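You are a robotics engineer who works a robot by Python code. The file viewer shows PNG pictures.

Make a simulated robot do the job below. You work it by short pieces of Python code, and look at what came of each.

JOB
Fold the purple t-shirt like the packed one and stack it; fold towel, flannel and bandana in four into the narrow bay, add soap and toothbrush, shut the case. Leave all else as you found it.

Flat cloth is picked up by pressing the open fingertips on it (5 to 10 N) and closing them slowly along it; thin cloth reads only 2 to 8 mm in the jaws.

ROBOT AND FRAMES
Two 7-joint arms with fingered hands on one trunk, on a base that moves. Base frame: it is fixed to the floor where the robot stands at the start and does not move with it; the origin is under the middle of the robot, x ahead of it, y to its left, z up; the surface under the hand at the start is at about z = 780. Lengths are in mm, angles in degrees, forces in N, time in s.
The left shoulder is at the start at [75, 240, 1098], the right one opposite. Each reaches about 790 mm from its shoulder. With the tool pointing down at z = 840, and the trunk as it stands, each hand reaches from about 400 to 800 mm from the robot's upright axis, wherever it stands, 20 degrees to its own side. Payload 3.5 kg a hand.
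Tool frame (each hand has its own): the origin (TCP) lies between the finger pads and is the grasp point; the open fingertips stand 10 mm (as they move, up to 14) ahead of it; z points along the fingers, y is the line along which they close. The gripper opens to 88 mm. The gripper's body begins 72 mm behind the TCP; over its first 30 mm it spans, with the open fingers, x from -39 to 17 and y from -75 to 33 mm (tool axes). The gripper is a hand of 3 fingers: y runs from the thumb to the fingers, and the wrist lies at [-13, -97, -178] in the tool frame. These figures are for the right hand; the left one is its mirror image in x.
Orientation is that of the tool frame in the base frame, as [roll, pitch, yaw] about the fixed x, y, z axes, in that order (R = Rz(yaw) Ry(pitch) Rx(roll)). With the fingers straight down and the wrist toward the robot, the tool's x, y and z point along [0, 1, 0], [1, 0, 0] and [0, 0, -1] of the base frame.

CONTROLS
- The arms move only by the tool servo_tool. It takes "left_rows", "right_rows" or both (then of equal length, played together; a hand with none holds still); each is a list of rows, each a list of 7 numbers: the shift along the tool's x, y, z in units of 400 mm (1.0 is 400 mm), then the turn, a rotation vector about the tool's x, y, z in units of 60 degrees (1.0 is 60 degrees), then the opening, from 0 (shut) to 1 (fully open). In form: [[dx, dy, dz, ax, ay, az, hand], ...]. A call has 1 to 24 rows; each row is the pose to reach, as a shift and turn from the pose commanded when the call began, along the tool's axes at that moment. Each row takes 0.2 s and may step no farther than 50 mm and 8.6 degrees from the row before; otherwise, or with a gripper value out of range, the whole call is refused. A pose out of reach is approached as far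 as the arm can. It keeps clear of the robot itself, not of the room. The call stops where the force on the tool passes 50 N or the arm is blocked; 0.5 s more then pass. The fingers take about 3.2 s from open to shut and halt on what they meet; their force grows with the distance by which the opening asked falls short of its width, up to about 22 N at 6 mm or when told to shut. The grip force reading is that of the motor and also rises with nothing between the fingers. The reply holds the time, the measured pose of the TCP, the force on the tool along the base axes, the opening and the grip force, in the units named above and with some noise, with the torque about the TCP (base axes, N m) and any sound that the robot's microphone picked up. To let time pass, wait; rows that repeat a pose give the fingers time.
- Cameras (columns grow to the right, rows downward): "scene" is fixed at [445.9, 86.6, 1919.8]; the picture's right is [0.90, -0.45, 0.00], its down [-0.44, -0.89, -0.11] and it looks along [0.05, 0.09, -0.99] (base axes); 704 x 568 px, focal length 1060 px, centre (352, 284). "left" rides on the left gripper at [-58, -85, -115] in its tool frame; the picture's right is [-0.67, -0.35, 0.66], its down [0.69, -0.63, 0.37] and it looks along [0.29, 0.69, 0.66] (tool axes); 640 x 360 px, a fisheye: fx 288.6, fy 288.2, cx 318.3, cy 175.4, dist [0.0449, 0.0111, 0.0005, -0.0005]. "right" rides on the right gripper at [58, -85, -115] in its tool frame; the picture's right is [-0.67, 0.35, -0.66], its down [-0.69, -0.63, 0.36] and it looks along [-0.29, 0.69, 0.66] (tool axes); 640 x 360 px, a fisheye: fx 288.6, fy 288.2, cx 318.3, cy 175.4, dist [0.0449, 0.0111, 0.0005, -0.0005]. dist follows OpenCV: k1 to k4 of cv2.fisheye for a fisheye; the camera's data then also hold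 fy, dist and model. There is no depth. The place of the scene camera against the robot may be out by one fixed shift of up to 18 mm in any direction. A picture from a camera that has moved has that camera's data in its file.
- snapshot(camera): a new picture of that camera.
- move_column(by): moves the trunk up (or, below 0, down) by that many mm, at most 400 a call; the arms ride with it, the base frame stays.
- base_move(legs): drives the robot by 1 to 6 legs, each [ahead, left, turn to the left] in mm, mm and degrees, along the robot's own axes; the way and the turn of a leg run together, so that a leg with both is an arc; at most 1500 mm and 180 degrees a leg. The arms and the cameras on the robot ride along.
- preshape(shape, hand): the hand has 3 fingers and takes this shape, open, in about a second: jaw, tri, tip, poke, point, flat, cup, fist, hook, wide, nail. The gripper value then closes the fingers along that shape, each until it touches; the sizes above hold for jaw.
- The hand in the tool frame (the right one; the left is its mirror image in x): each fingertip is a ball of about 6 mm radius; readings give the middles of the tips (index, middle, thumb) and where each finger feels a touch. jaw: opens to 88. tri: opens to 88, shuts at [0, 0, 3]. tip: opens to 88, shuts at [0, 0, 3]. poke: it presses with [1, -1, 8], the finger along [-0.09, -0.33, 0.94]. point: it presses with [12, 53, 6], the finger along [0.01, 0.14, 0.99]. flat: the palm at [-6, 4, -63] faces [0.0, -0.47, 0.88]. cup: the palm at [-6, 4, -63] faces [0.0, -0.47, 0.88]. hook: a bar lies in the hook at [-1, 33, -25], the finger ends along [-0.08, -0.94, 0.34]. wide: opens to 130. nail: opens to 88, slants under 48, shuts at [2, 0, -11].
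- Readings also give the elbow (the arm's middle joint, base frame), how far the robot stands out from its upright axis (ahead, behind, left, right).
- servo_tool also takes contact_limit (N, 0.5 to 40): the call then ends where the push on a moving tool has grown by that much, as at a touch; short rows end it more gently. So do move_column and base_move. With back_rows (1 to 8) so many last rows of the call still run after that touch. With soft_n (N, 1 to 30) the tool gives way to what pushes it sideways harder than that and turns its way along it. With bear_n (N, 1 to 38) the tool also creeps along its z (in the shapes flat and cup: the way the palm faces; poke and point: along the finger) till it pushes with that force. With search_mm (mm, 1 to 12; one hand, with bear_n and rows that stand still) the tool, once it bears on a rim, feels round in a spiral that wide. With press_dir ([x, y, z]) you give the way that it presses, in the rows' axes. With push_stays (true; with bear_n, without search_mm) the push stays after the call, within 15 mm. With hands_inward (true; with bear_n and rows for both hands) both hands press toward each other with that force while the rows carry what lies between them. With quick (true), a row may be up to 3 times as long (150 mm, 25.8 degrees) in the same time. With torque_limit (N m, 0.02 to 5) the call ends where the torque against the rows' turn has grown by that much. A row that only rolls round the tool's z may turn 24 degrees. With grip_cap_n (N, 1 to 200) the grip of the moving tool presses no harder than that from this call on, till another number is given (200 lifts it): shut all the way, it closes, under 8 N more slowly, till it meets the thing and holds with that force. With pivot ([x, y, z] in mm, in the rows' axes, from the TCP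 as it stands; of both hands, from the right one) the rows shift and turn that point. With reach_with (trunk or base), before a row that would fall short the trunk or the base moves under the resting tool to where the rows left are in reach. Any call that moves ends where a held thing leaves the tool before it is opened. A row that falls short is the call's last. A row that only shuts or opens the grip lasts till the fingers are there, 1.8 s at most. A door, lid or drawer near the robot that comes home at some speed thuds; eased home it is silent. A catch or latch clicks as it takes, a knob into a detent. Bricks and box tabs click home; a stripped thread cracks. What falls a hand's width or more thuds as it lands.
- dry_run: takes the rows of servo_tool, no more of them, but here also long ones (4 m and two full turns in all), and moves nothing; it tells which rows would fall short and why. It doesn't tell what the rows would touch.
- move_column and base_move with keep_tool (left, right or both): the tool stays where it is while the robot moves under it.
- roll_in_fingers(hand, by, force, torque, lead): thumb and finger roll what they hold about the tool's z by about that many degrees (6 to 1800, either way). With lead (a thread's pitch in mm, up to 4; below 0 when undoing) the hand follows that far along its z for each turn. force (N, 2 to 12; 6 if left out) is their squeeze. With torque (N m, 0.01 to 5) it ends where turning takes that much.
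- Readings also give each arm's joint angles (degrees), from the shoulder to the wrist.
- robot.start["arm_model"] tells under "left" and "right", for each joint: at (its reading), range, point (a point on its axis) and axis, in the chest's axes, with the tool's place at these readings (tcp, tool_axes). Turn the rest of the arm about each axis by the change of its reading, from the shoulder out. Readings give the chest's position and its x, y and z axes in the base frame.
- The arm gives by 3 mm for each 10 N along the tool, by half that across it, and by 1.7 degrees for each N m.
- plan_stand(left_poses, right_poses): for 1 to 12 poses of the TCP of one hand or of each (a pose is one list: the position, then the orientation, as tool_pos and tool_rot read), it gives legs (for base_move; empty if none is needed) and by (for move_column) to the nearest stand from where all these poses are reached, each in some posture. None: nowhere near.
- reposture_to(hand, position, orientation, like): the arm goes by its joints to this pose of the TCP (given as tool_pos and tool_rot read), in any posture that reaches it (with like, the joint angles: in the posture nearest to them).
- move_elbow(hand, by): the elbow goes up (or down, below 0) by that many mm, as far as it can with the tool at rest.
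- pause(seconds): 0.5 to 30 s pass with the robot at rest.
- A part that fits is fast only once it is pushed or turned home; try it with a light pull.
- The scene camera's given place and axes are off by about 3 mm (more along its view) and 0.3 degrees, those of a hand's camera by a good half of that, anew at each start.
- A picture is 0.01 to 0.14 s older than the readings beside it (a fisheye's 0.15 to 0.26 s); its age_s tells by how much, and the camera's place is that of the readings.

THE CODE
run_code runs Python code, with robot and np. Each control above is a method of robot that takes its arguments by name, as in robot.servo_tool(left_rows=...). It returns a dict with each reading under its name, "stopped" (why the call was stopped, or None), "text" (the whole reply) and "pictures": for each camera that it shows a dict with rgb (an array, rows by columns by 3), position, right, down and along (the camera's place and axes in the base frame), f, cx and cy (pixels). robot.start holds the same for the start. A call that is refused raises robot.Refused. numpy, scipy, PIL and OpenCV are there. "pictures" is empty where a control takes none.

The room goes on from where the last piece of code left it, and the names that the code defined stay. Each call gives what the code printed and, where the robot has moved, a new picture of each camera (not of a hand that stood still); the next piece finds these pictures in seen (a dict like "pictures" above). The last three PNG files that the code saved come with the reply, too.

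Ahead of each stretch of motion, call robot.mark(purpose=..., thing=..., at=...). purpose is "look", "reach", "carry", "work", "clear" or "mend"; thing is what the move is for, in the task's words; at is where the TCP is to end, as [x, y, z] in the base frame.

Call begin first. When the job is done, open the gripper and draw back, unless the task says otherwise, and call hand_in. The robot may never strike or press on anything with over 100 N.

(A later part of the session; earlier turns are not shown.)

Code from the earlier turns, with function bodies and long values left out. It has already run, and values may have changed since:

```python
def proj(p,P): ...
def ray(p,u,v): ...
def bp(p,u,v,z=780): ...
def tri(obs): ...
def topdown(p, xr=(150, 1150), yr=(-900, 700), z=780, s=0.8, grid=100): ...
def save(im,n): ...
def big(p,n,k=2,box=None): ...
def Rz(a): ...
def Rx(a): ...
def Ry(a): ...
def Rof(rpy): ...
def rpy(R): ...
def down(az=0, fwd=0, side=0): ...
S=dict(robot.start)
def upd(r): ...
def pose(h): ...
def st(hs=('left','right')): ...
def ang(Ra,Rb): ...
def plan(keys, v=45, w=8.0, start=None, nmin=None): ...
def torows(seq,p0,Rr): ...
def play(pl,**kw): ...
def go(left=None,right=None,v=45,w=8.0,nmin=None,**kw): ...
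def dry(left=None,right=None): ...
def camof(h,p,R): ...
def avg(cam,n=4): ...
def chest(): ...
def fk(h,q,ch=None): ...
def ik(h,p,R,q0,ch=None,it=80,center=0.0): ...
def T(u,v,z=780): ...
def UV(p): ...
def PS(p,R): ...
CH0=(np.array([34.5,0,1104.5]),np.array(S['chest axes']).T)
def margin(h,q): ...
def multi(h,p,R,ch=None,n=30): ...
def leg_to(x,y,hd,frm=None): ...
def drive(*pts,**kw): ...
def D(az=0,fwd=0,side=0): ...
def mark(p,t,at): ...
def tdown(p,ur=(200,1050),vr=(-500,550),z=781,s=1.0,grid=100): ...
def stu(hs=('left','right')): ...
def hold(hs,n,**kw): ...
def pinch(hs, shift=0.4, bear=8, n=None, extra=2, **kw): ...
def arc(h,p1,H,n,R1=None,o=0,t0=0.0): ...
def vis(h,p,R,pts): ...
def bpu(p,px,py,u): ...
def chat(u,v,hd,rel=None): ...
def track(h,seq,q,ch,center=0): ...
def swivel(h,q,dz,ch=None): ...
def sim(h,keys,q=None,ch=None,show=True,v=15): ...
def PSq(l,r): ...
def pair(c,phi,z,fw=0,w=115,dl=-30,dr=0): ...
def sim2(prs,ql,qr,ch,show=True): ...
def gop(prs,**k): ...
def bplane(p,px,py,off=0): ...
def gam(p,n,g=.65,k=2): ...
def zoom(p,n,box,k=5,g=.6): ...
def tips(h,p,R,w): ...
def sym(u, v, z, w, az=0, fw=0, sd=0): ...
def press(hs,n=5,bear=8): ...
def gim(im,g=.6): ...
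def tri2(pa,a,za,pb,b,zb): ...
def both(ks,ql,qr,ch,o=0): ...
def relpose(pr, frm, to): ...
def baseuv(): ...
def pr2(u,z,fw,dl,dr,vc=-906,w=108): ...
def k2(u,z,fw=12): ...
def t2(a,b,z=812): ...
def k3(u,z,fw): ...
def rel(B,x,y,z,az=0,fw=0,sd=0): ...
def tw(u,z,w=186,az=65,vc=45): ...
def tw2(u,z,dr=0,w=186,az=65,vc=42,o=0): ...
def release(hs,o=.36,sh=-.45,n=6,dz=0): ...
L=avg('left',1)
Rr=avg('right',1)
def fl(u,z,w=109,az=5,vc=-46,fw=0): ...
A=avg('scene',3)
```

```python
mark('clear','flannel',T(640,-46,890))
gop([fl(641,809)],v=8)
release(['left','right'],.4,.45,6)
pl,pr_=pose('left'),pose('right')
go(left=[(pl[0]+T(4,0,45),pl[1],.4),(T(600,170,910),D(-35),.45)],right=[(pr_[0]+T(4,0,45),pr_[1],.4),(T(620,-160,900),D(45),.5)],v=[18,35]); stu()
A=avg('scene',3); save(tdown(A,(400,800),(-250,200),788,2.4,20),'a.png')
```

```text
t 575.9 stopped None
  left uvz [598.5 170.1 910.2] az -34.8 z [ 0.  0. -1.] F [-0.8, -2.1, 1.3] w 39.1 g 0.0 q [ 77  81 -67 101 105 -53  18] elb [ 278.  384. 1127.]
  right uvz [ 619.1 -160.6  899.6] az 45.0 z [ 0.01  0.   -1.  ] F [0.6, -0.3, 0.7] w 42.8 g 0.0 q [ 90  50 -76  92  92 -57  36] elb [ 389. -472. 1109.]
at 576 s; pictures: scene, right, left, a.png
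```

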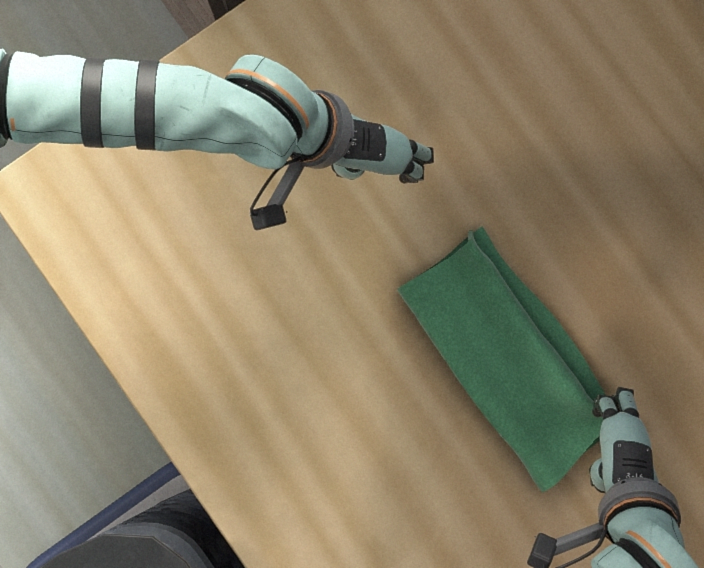

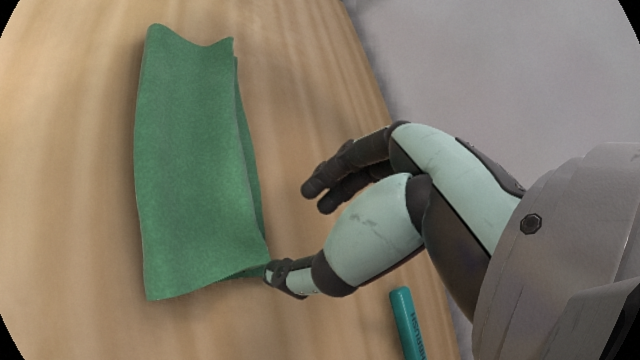

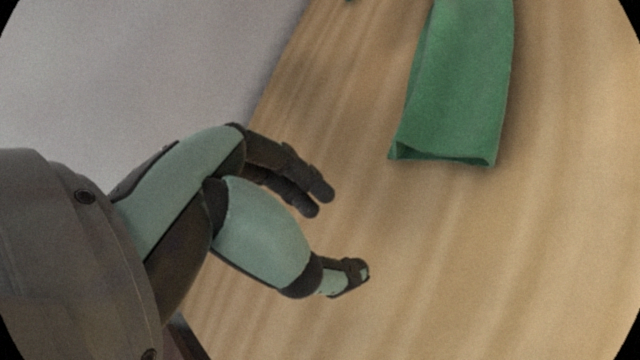

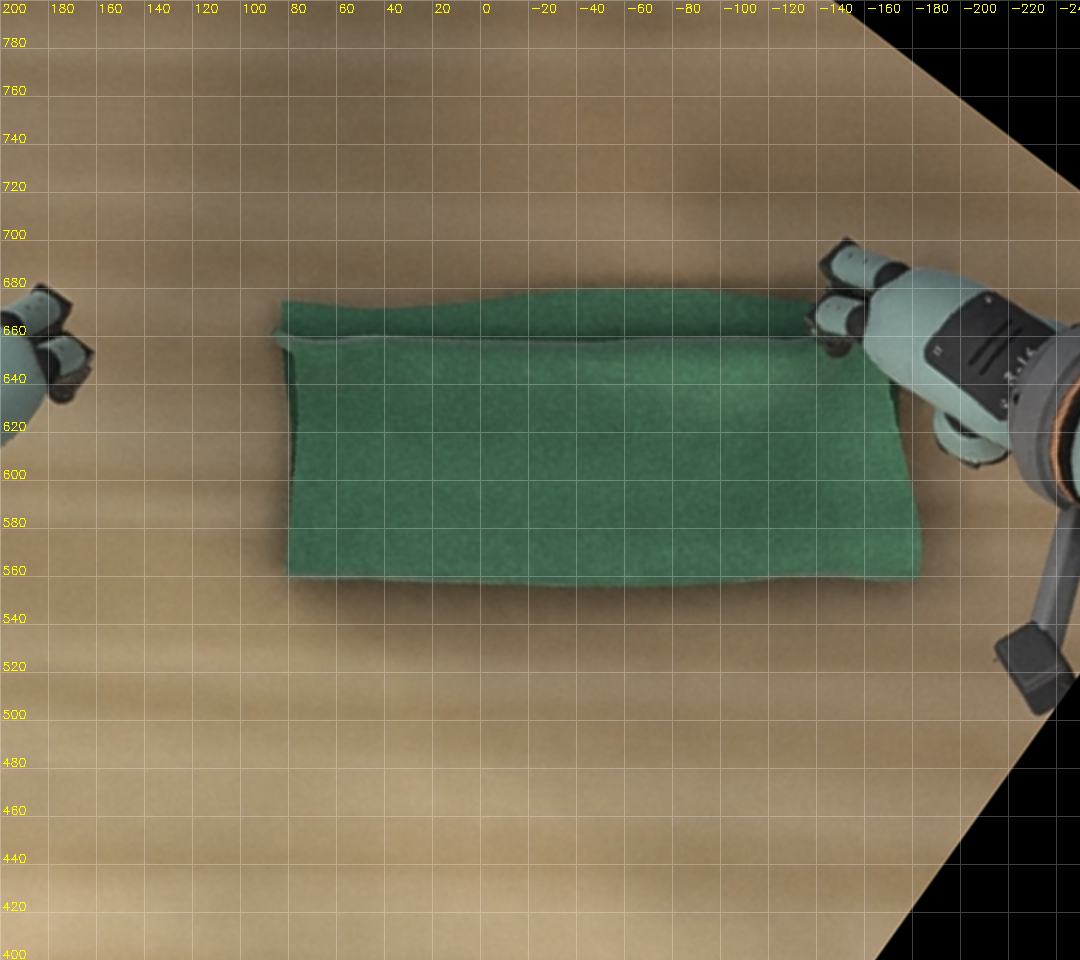

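```python
L=avg('left',8); Rr=avg('right',6)
zoom(L,'a.png',(375,60,525,180),8,.7); zoom(Rr,'b.png',(125,10,295,315),4,.7)
```

```text
at 576 s; pictures: a.png, b.png
```

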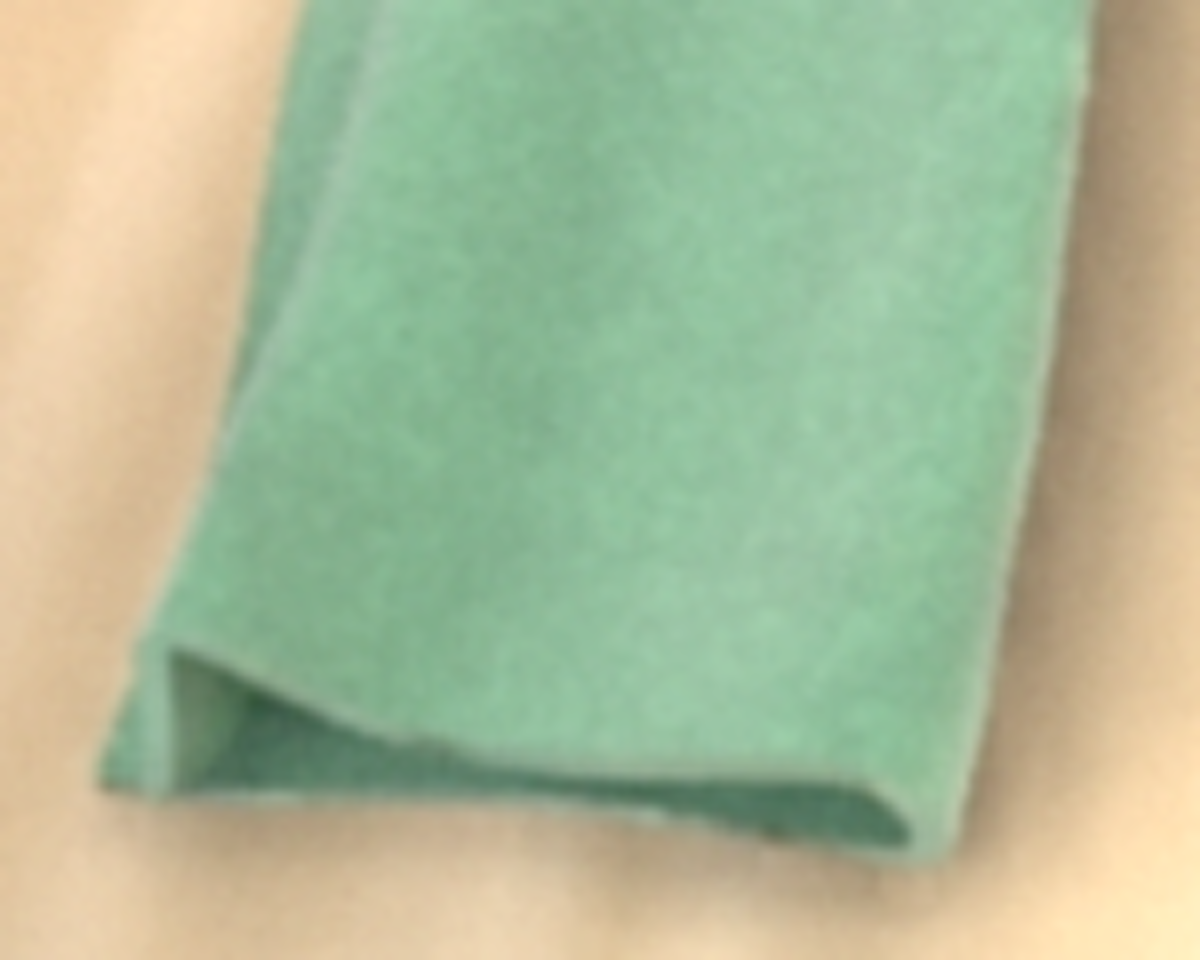

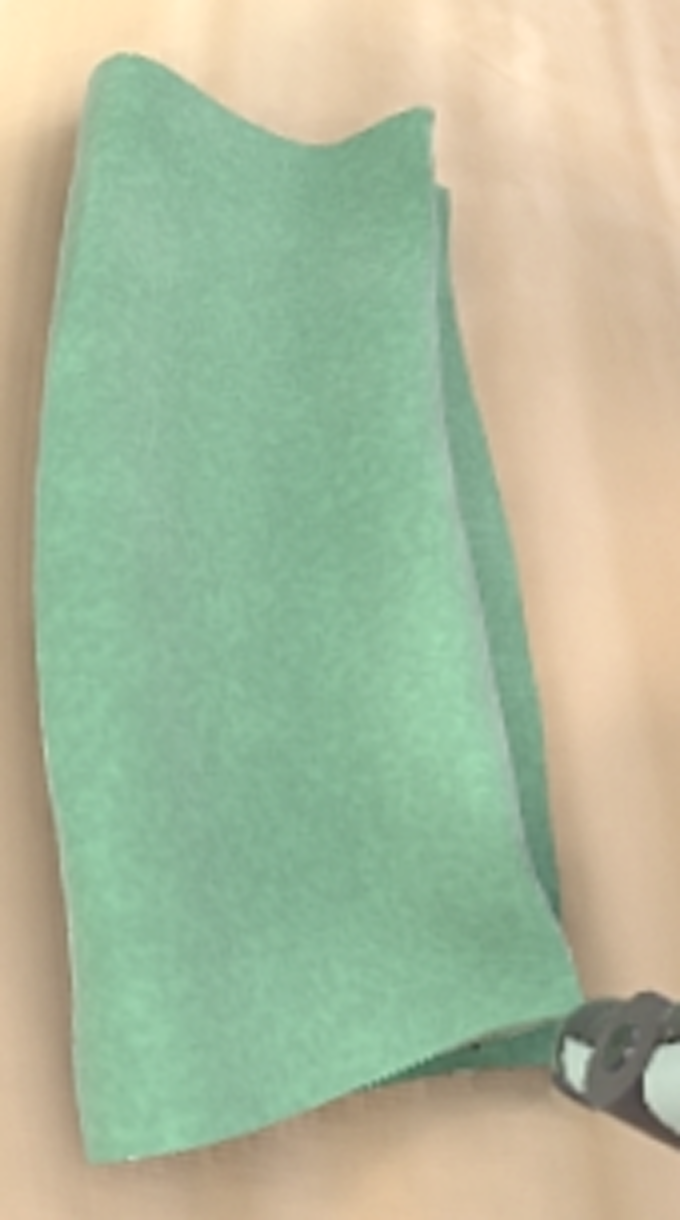

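```python
mark('reach','flannel',T(616,-49,797))
go(right=[(T(616,-49,850),D(89),.52),(T(616,-49,797),D(89),.52)],v=[35,18])
press(['right'],6,9); stu(['right'])
pinch(['right'],0.0,bear=9); stu(['right'])
mark('work','flannel second fold',T(600,-60,960))
go(right=[(T(616,-49,830),D(89),0),(T(610,-52,950),D(85),0)],v=[12,22]); stu(['right'])
L=avg('left',1); gam(L,'a.png',.8)
```

```text
t 579.6 stopped None
  right uvz [615.3 -47.9 795.2] az 89.1 z [-0.  0. -1.] F [0.6, 0.3, 8.1] w 45.2 g 0.0 q [ 82  18 -64  48 119 -69 -35] elb [ 404. -327. 1017.]
t 583.6 stopped None
  right uvz [614.8 -47.  795.4] az 89.0 z [-0.01  0.   -1.  ] F [0.3, 1.2, 9.8] w 9.9 g 22.1 q [ 82  18 -64  48 119 -69 -35] elb [ 404. -326. 1016.]
t 586.4 stopped None
  right uvz [610.9 -53.5 946.1] az 85.3 z [ 0.   -0.01 -1.  ] F [1.0, 0.2, -0.2] w 7.1 g 22.6 q [ 95  29 -63  64 125 -77 -13] elb [ 419. -363. 1098.]
at 587 s; pictures: scene, right, a.png
```

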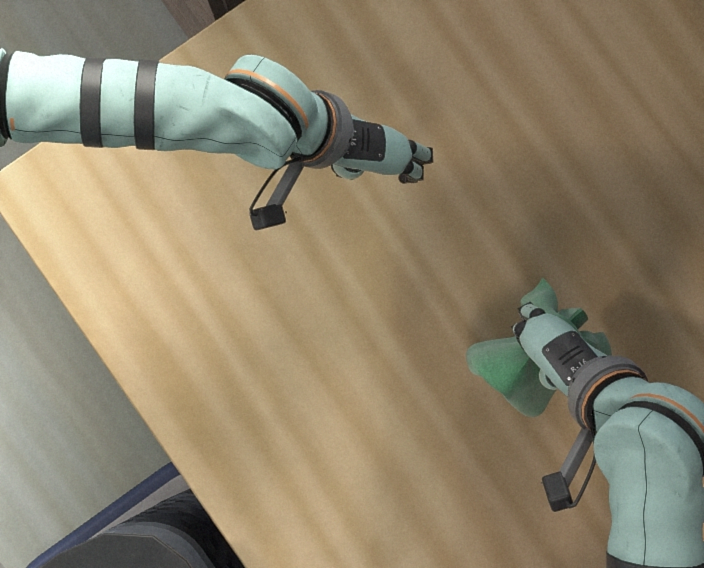

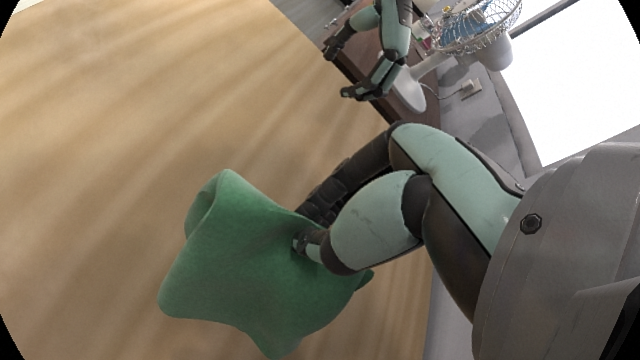

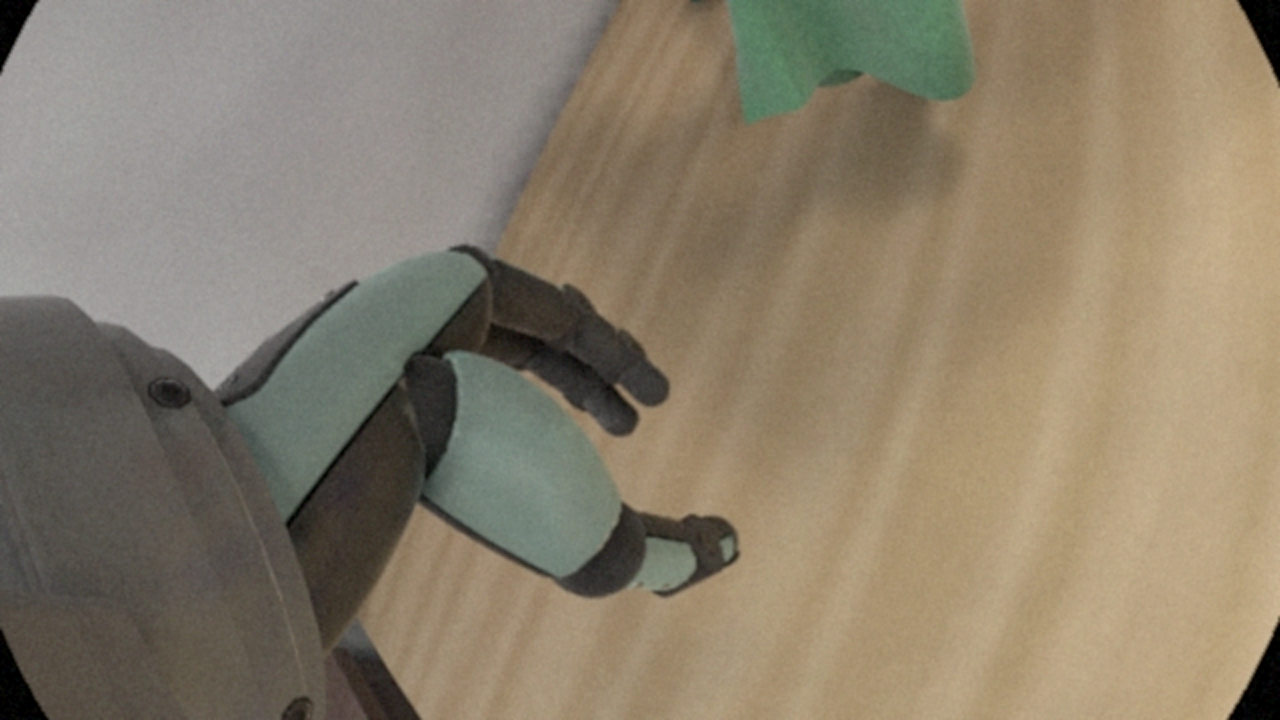

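```python
B=baseuv(); B5=(-110,-415,0); c=chat(*B5,CH0)
kr=rel(B,425,-205,1060,0,-12); kl=rel(B,470,90,1020,-60)
qr=sim('right',[kr+(0,)]); ql=sim('left',[kl+(.4,)])
qr=sim('right',[(T(315,-620,945),D(0,-15),0),(T(420,-620,930),D(0,-15),0),(T(475,-620,870),D(0,-15),0),(T(505,-620,815),D(0,-12),0)],q=qr,ch=c)
mark('carry','flannel',T(315,-620,1060))
go(left=[kl+(.4,)],right=[kr+(0,)],v=30,w=7)
drive(B5); stu()
L=avg('left',1); Rr=avg('right',1); gam(L,'a.png',.8); gam(Rr,'b.png',.8)
```

```text
right [ 454. -309. 1060.] q [121.  86. -84. 128. 124. -95.  97.] err 0 elb [ 259. -574. 1243.] minz 1104 wr [ 396. -322. 1254.]
  left [ 499.  -14. 1020.] q [ 96.  70. -65. 117. 116. -68.  30.] err 0 elb [ 334.  333. 1168.] minz 1129 wr [ 461.   76. 1198.]
  right [ 315. -620.  945.] q [106.  83. -89. 134. 102. -83. 101.] err 0 elb [ 149. -887. 1204.] minz 1204 wr [ 267. -633. 1142.]
  right [ 420. -620.  930.] q [102.  71. -89. 109. 103. -79.  86.] err 0 elb [ 197. -854. 1183.] minz 1183 wr [ 372. -633. 1127.]
  right [ 475. -620.  870.] q [ 94.  62. -89.  93.  97. -72.  77.] err 0 elb [ 228. -826. 1142.] minz 1142 wr [ 427. -633. 1067.]
  right [ 505. -620.  815.] q [ 89.  55. -89.  84.  88. -64.  74.] err 0 elb [ 241. -809. 1105.] minz 1105 wr [ 447. -633. 1009.]
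base uv [-115.7 -421.4] 0.3 None
t 593.1 stopped None
  left uvz [ 357.9 -330.5 1021. ] az -59.9 z [-0. -0. -1.] F [-0.2, -2.9, 3.5] w 37.1 g 0.1 q [ 97  70 -66 117 116 -68  30] elb [ 190.   17. 1173.]
  right uvz [ 312.3 -625.3 1059.1] az 0.1 z [-0.2  -0.03 -0.98] F [0.3, -0.8, 0.2] w 6.8 g 22.3 q [122  87 -84 129 124 -95  98] elb [ 114. -891. 1245.]
at 593 s; pictures: scene, right, left, a.png, b.png
```

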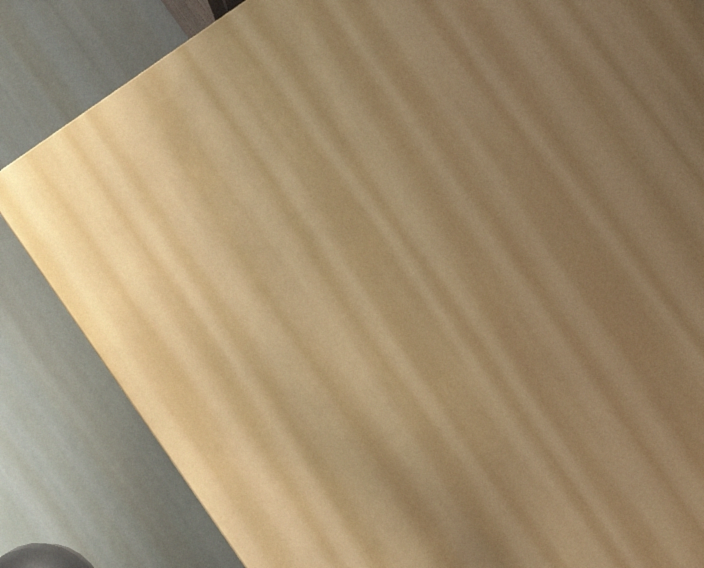

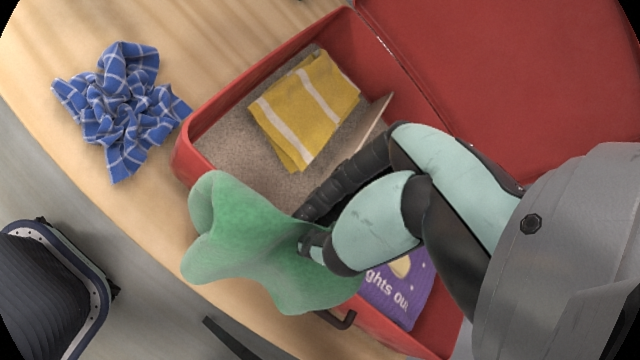

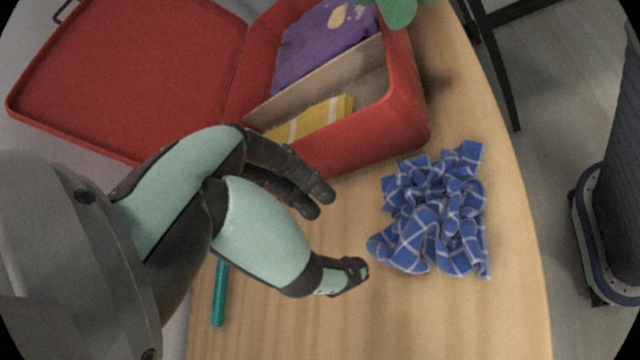

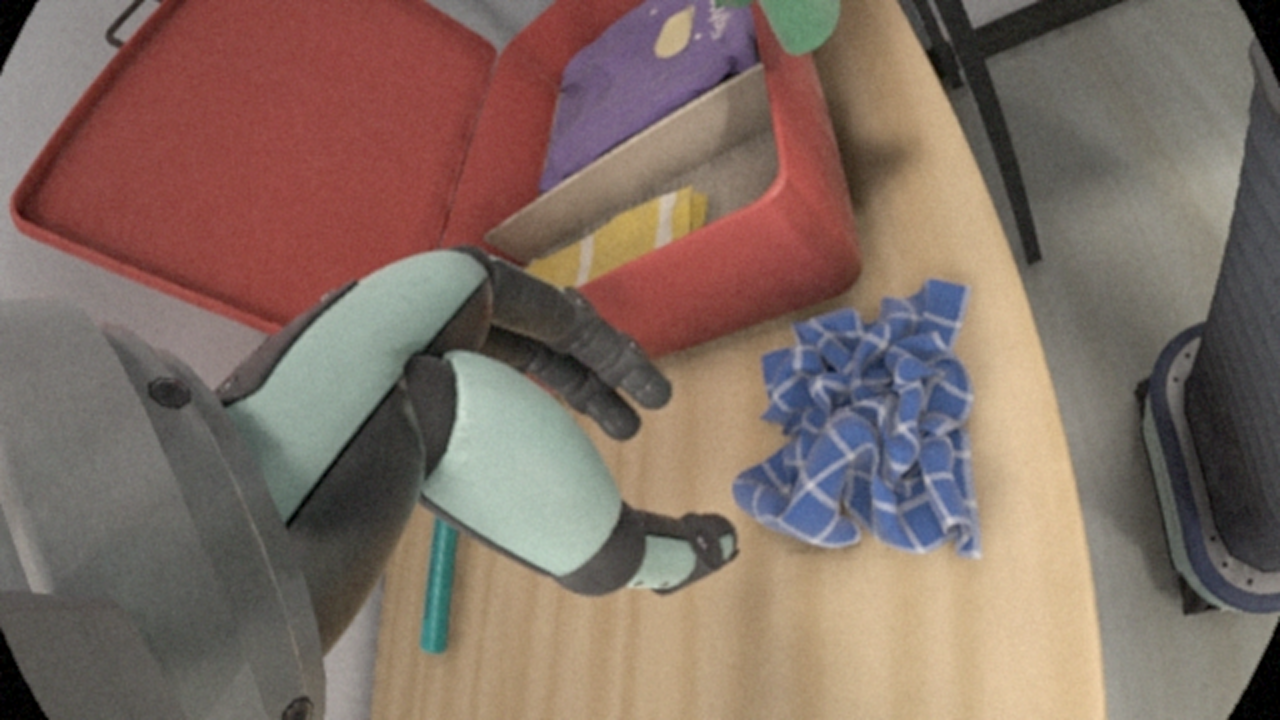

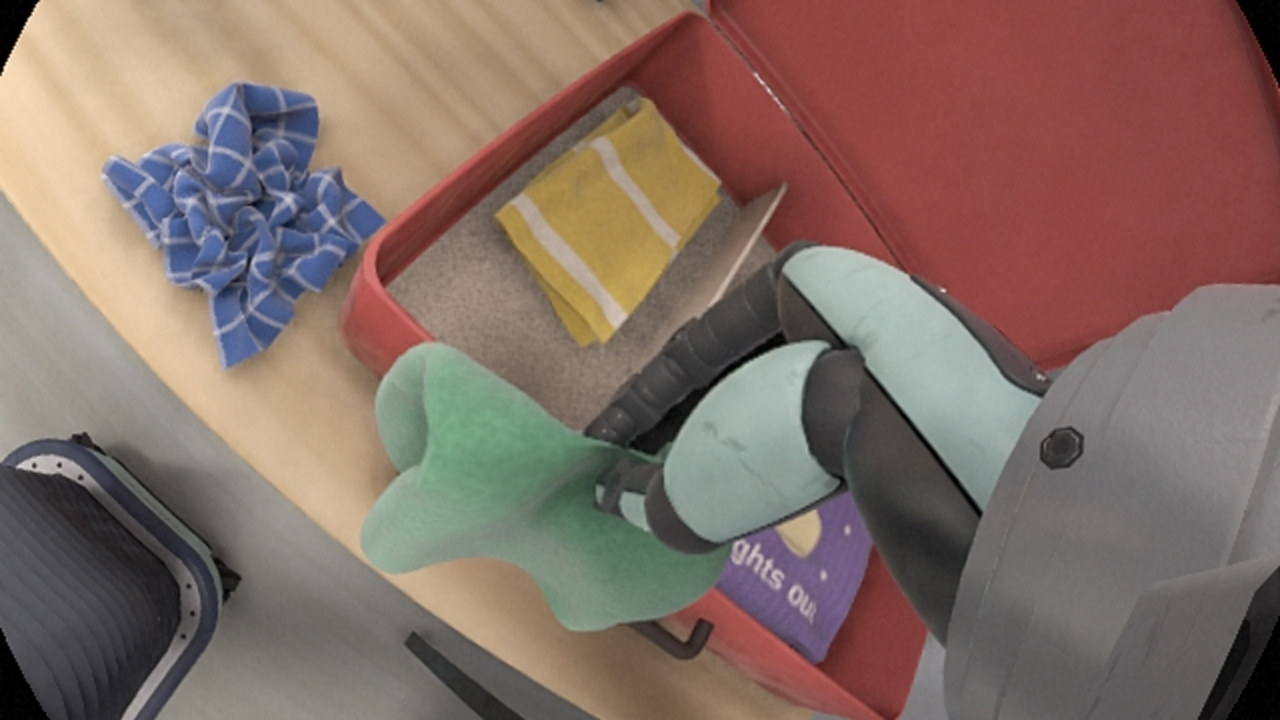

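```python
BL,BR=avg('left',6),avg('right',6)
X,res=tri([(BL,781/2,185/2),(BR,371/2,265/2)]); print(UV(X).round(),res)
mark('carry','flannel',T(503,-618,815))
go(right=[(T(298,-620,1000),D(-4,-15),0),(T(305,-619,952),D(-5,-15),0),(T(405,-618,940),D(-3,-15),0),(T(455,-618,905),D(0,-15),0)],v=[22,18,18,16]); stu(['right'])
L=avg('left',1); Rr=avg('right',1); gam(L,'a.png',.8); gam(Rr,'b.png',.8)
```

```text
[ 368. -522.  902.] [1.2 1.2]
t 598.0 stopped None
  right uvz [ 455.9 -617.1  904.7] az 0.2 z [-0.26 -0.04 -0.96] F [0.2, -2.0, 1.6] w 6.8 g 22.0 q [ 98  65 -87  98 101 -78  81] elb [ 214. -837. 1160.]
at 598 s; pictures: scene, right, a.png, b.png
```

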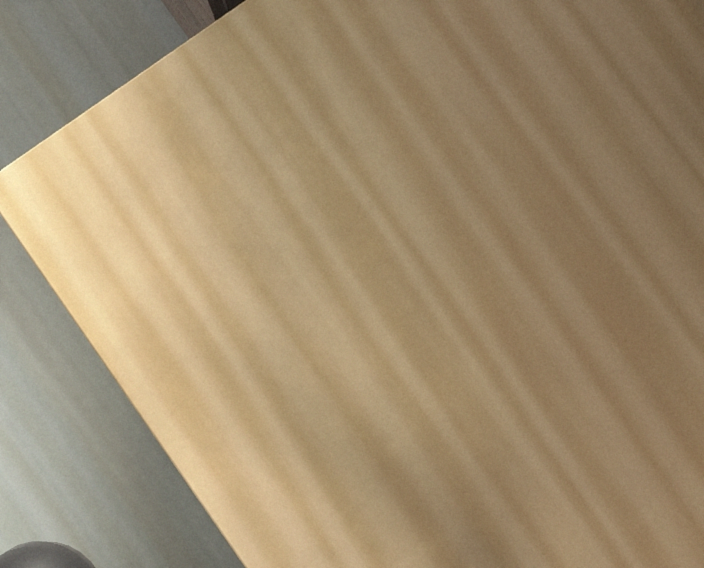

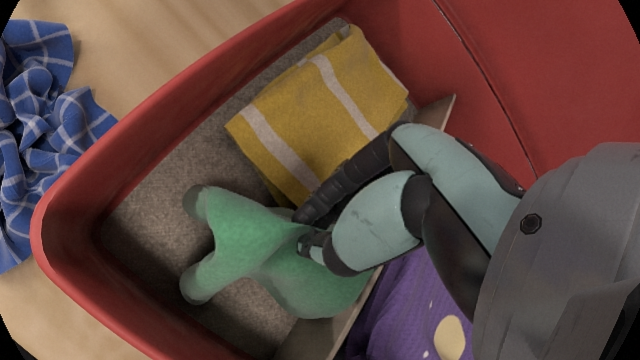

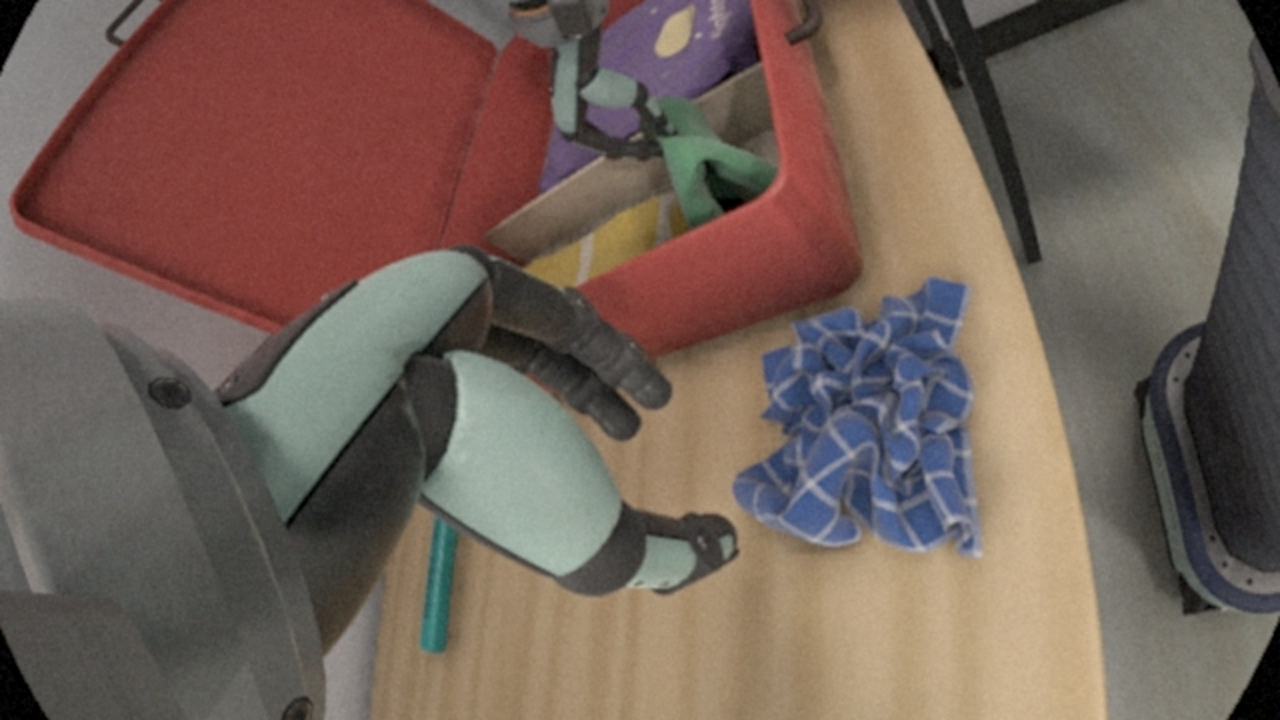

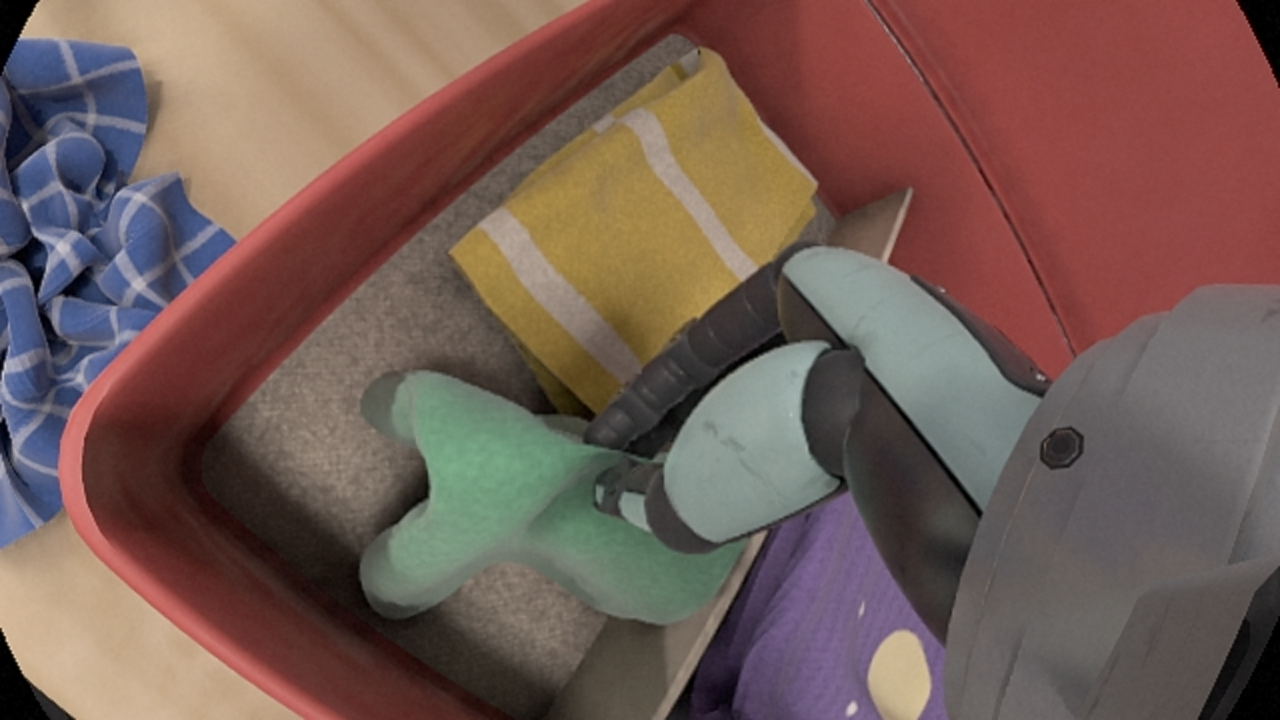

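```python
go(right=[(T(435,-618,925),D(0,-15),0),(T(402,-618,922),D(0,-15),0),(T(410,-618,903),D(0,-15),0),(T(465,-618,885),D(0,-17),0),(T(505,-618,850),D(0,-20),0),(T(520,-618,826),D(0,-22),0)],v=14); stu(['right'])
L=avg('left',1); Rr=avg('right',2); gam(L,'a.png',.8); gam(Rr,'b.png',.7)
```

```text
t 604.6 stopped None
  right uvz [ 520.2 -617.9  826.1] az -0.1 z [-0.36 -0.06 -0.93] F [1.2, -1.4, 0.9] w 6.8 g 22.1 q [ 91  48 -86  67 106 -74  62] elb [ 254. -776. 1101.]
at 605 s; pictures: scene, right, a.png, b.png
```

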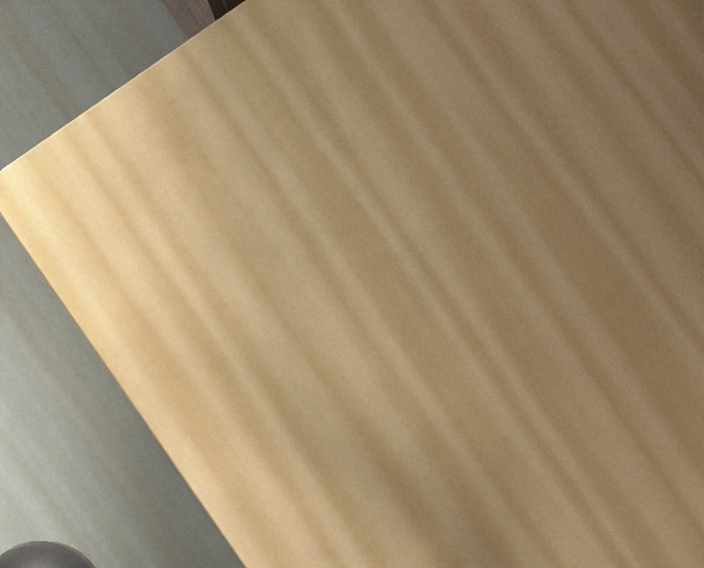

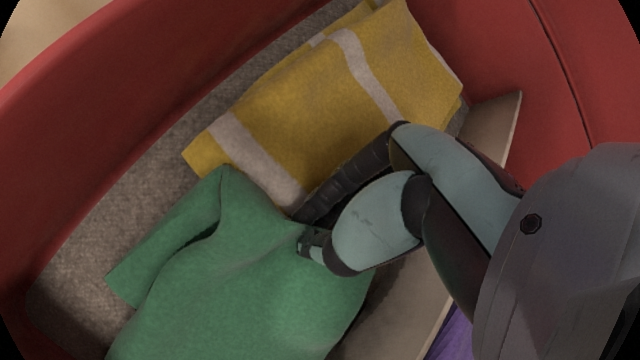

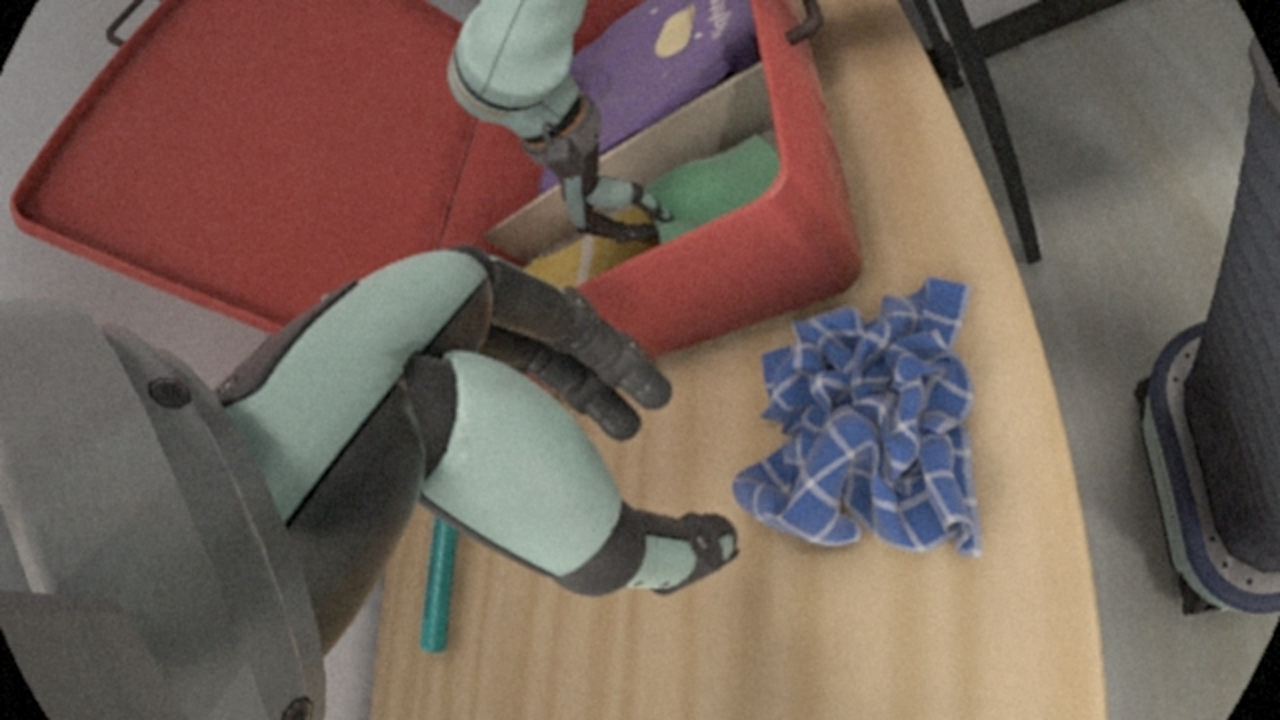

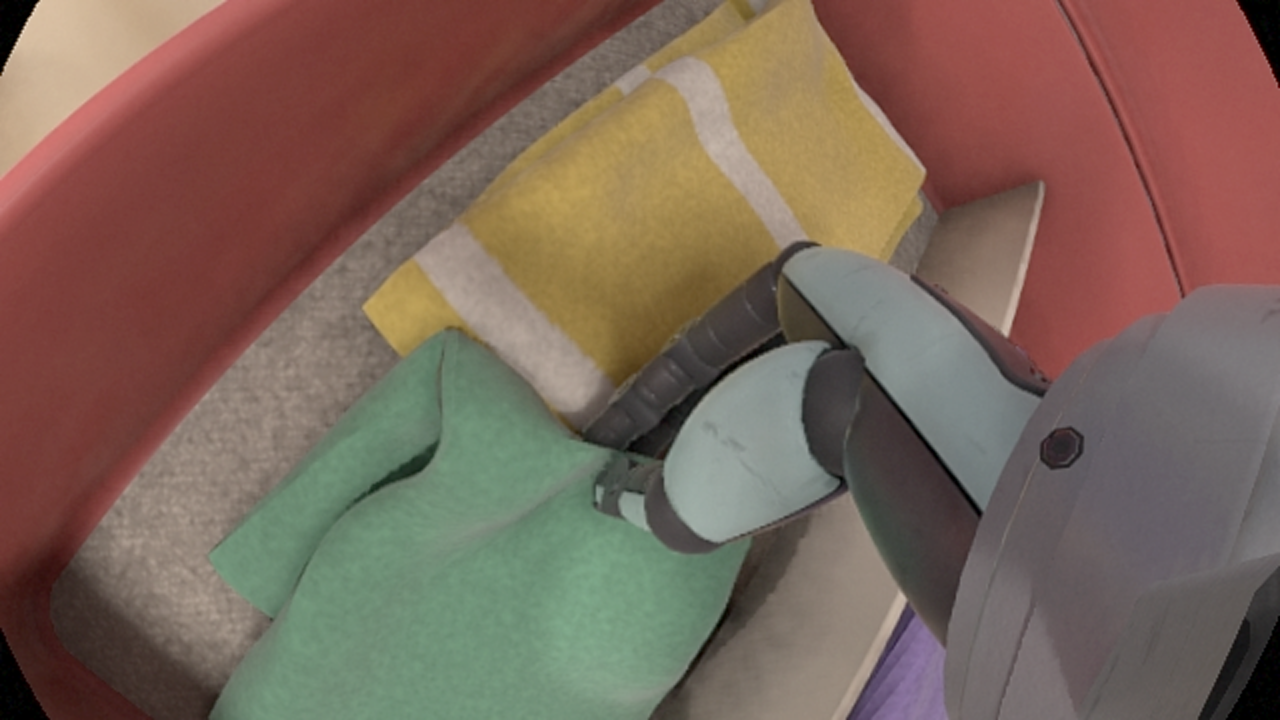

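```python
mark('clear','flannel',T(430,-690,1000))
go(right=[(T(525,-618,826),D(0,-22),0)],v=10)
go(right=[(T(535,-618,828),D(0,-15),.3),(T(540,-618,870),D(0,-10),.3),(T(480,-650,960),D(0,-5),.35),(T(380,-680,1010),D(8,-5),.4)],v=[10,15,30,35],nmin=[5,2,2,2]); stu(['right'])
Rr=avg('right',4); gam(Rr,'b.png',.7); save(gim(tdown(Rr,(360,640),(-730,-500),800,3.6,20),.7),'c.png')
```

```text
t 609.9 stopped None
  right uvz [ 379.2 -680.4 1010. ] az 7.9 z [-0.08 -0.03 -1.  ] F [0.8, -0.9, 2.1] w 35.0 g 0.0 q [104  92 -81 123 104 -77  73] elb [ 102. -915. 1206.]
at 610 s; pictures: scene, right, b.png, c.png
```

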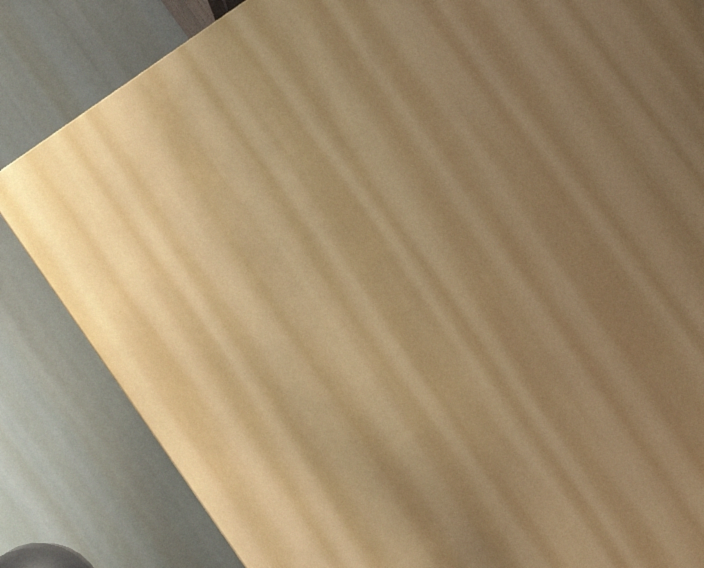

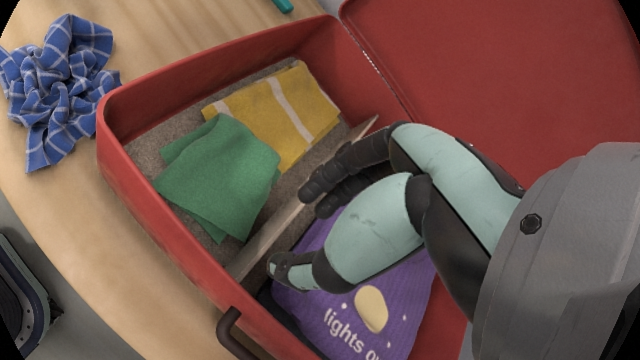

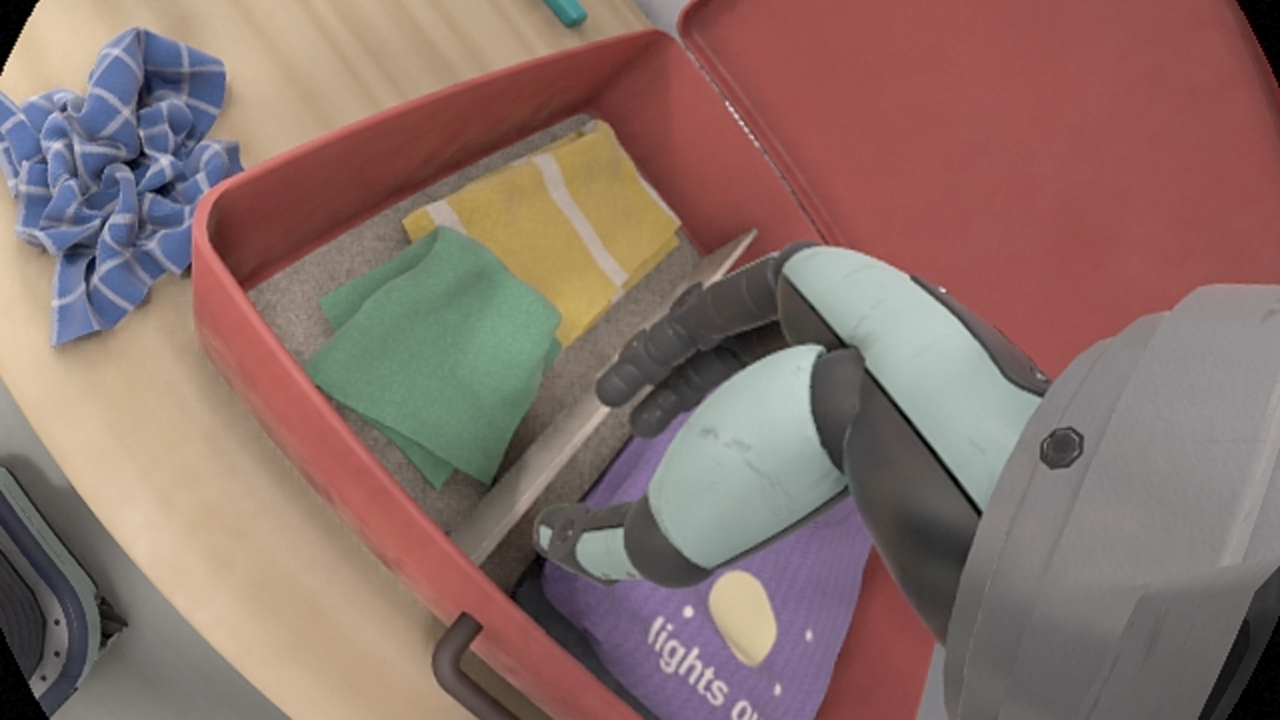

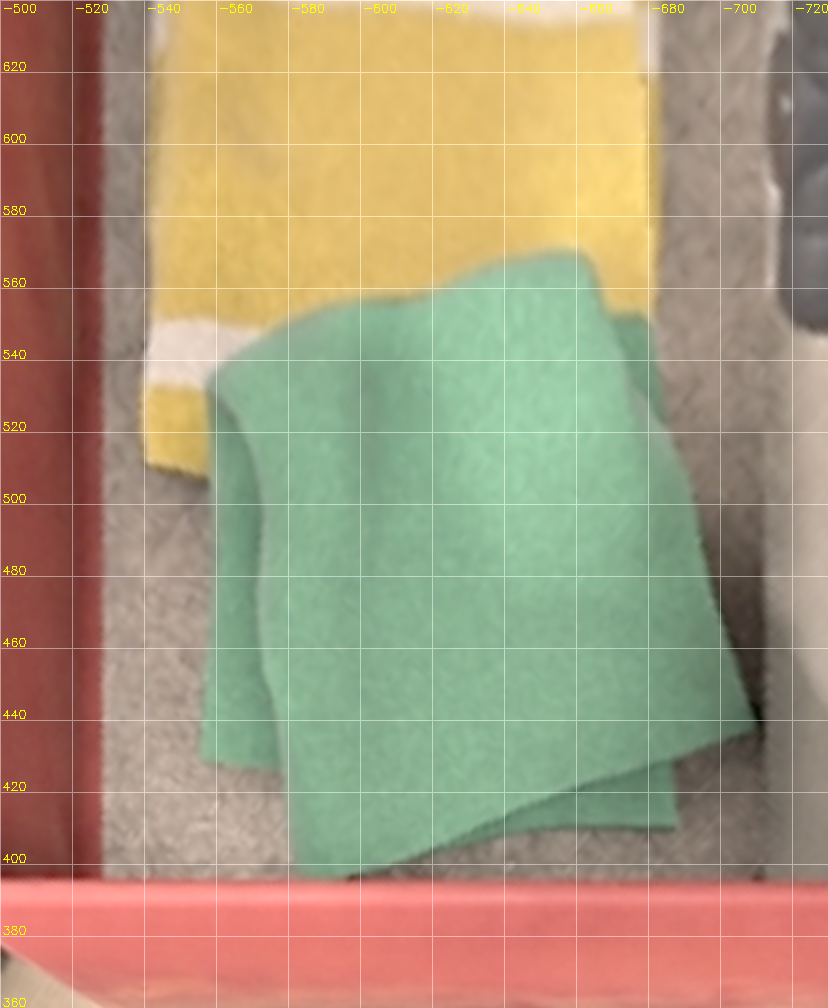

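```python
L=avg('left',6); zoom(L,'a.png',(290,40,410,135),9,.7); zoom(Rr,'b.png',(140,95,300,255),6,.7)
print(UV(L['position']).round(),UV(Rr['position']).round())
```

```text
[ 266. -285. 1135.] [ 296. -632. 1132.]
at 610 s; pictures: a.png, b.png
```

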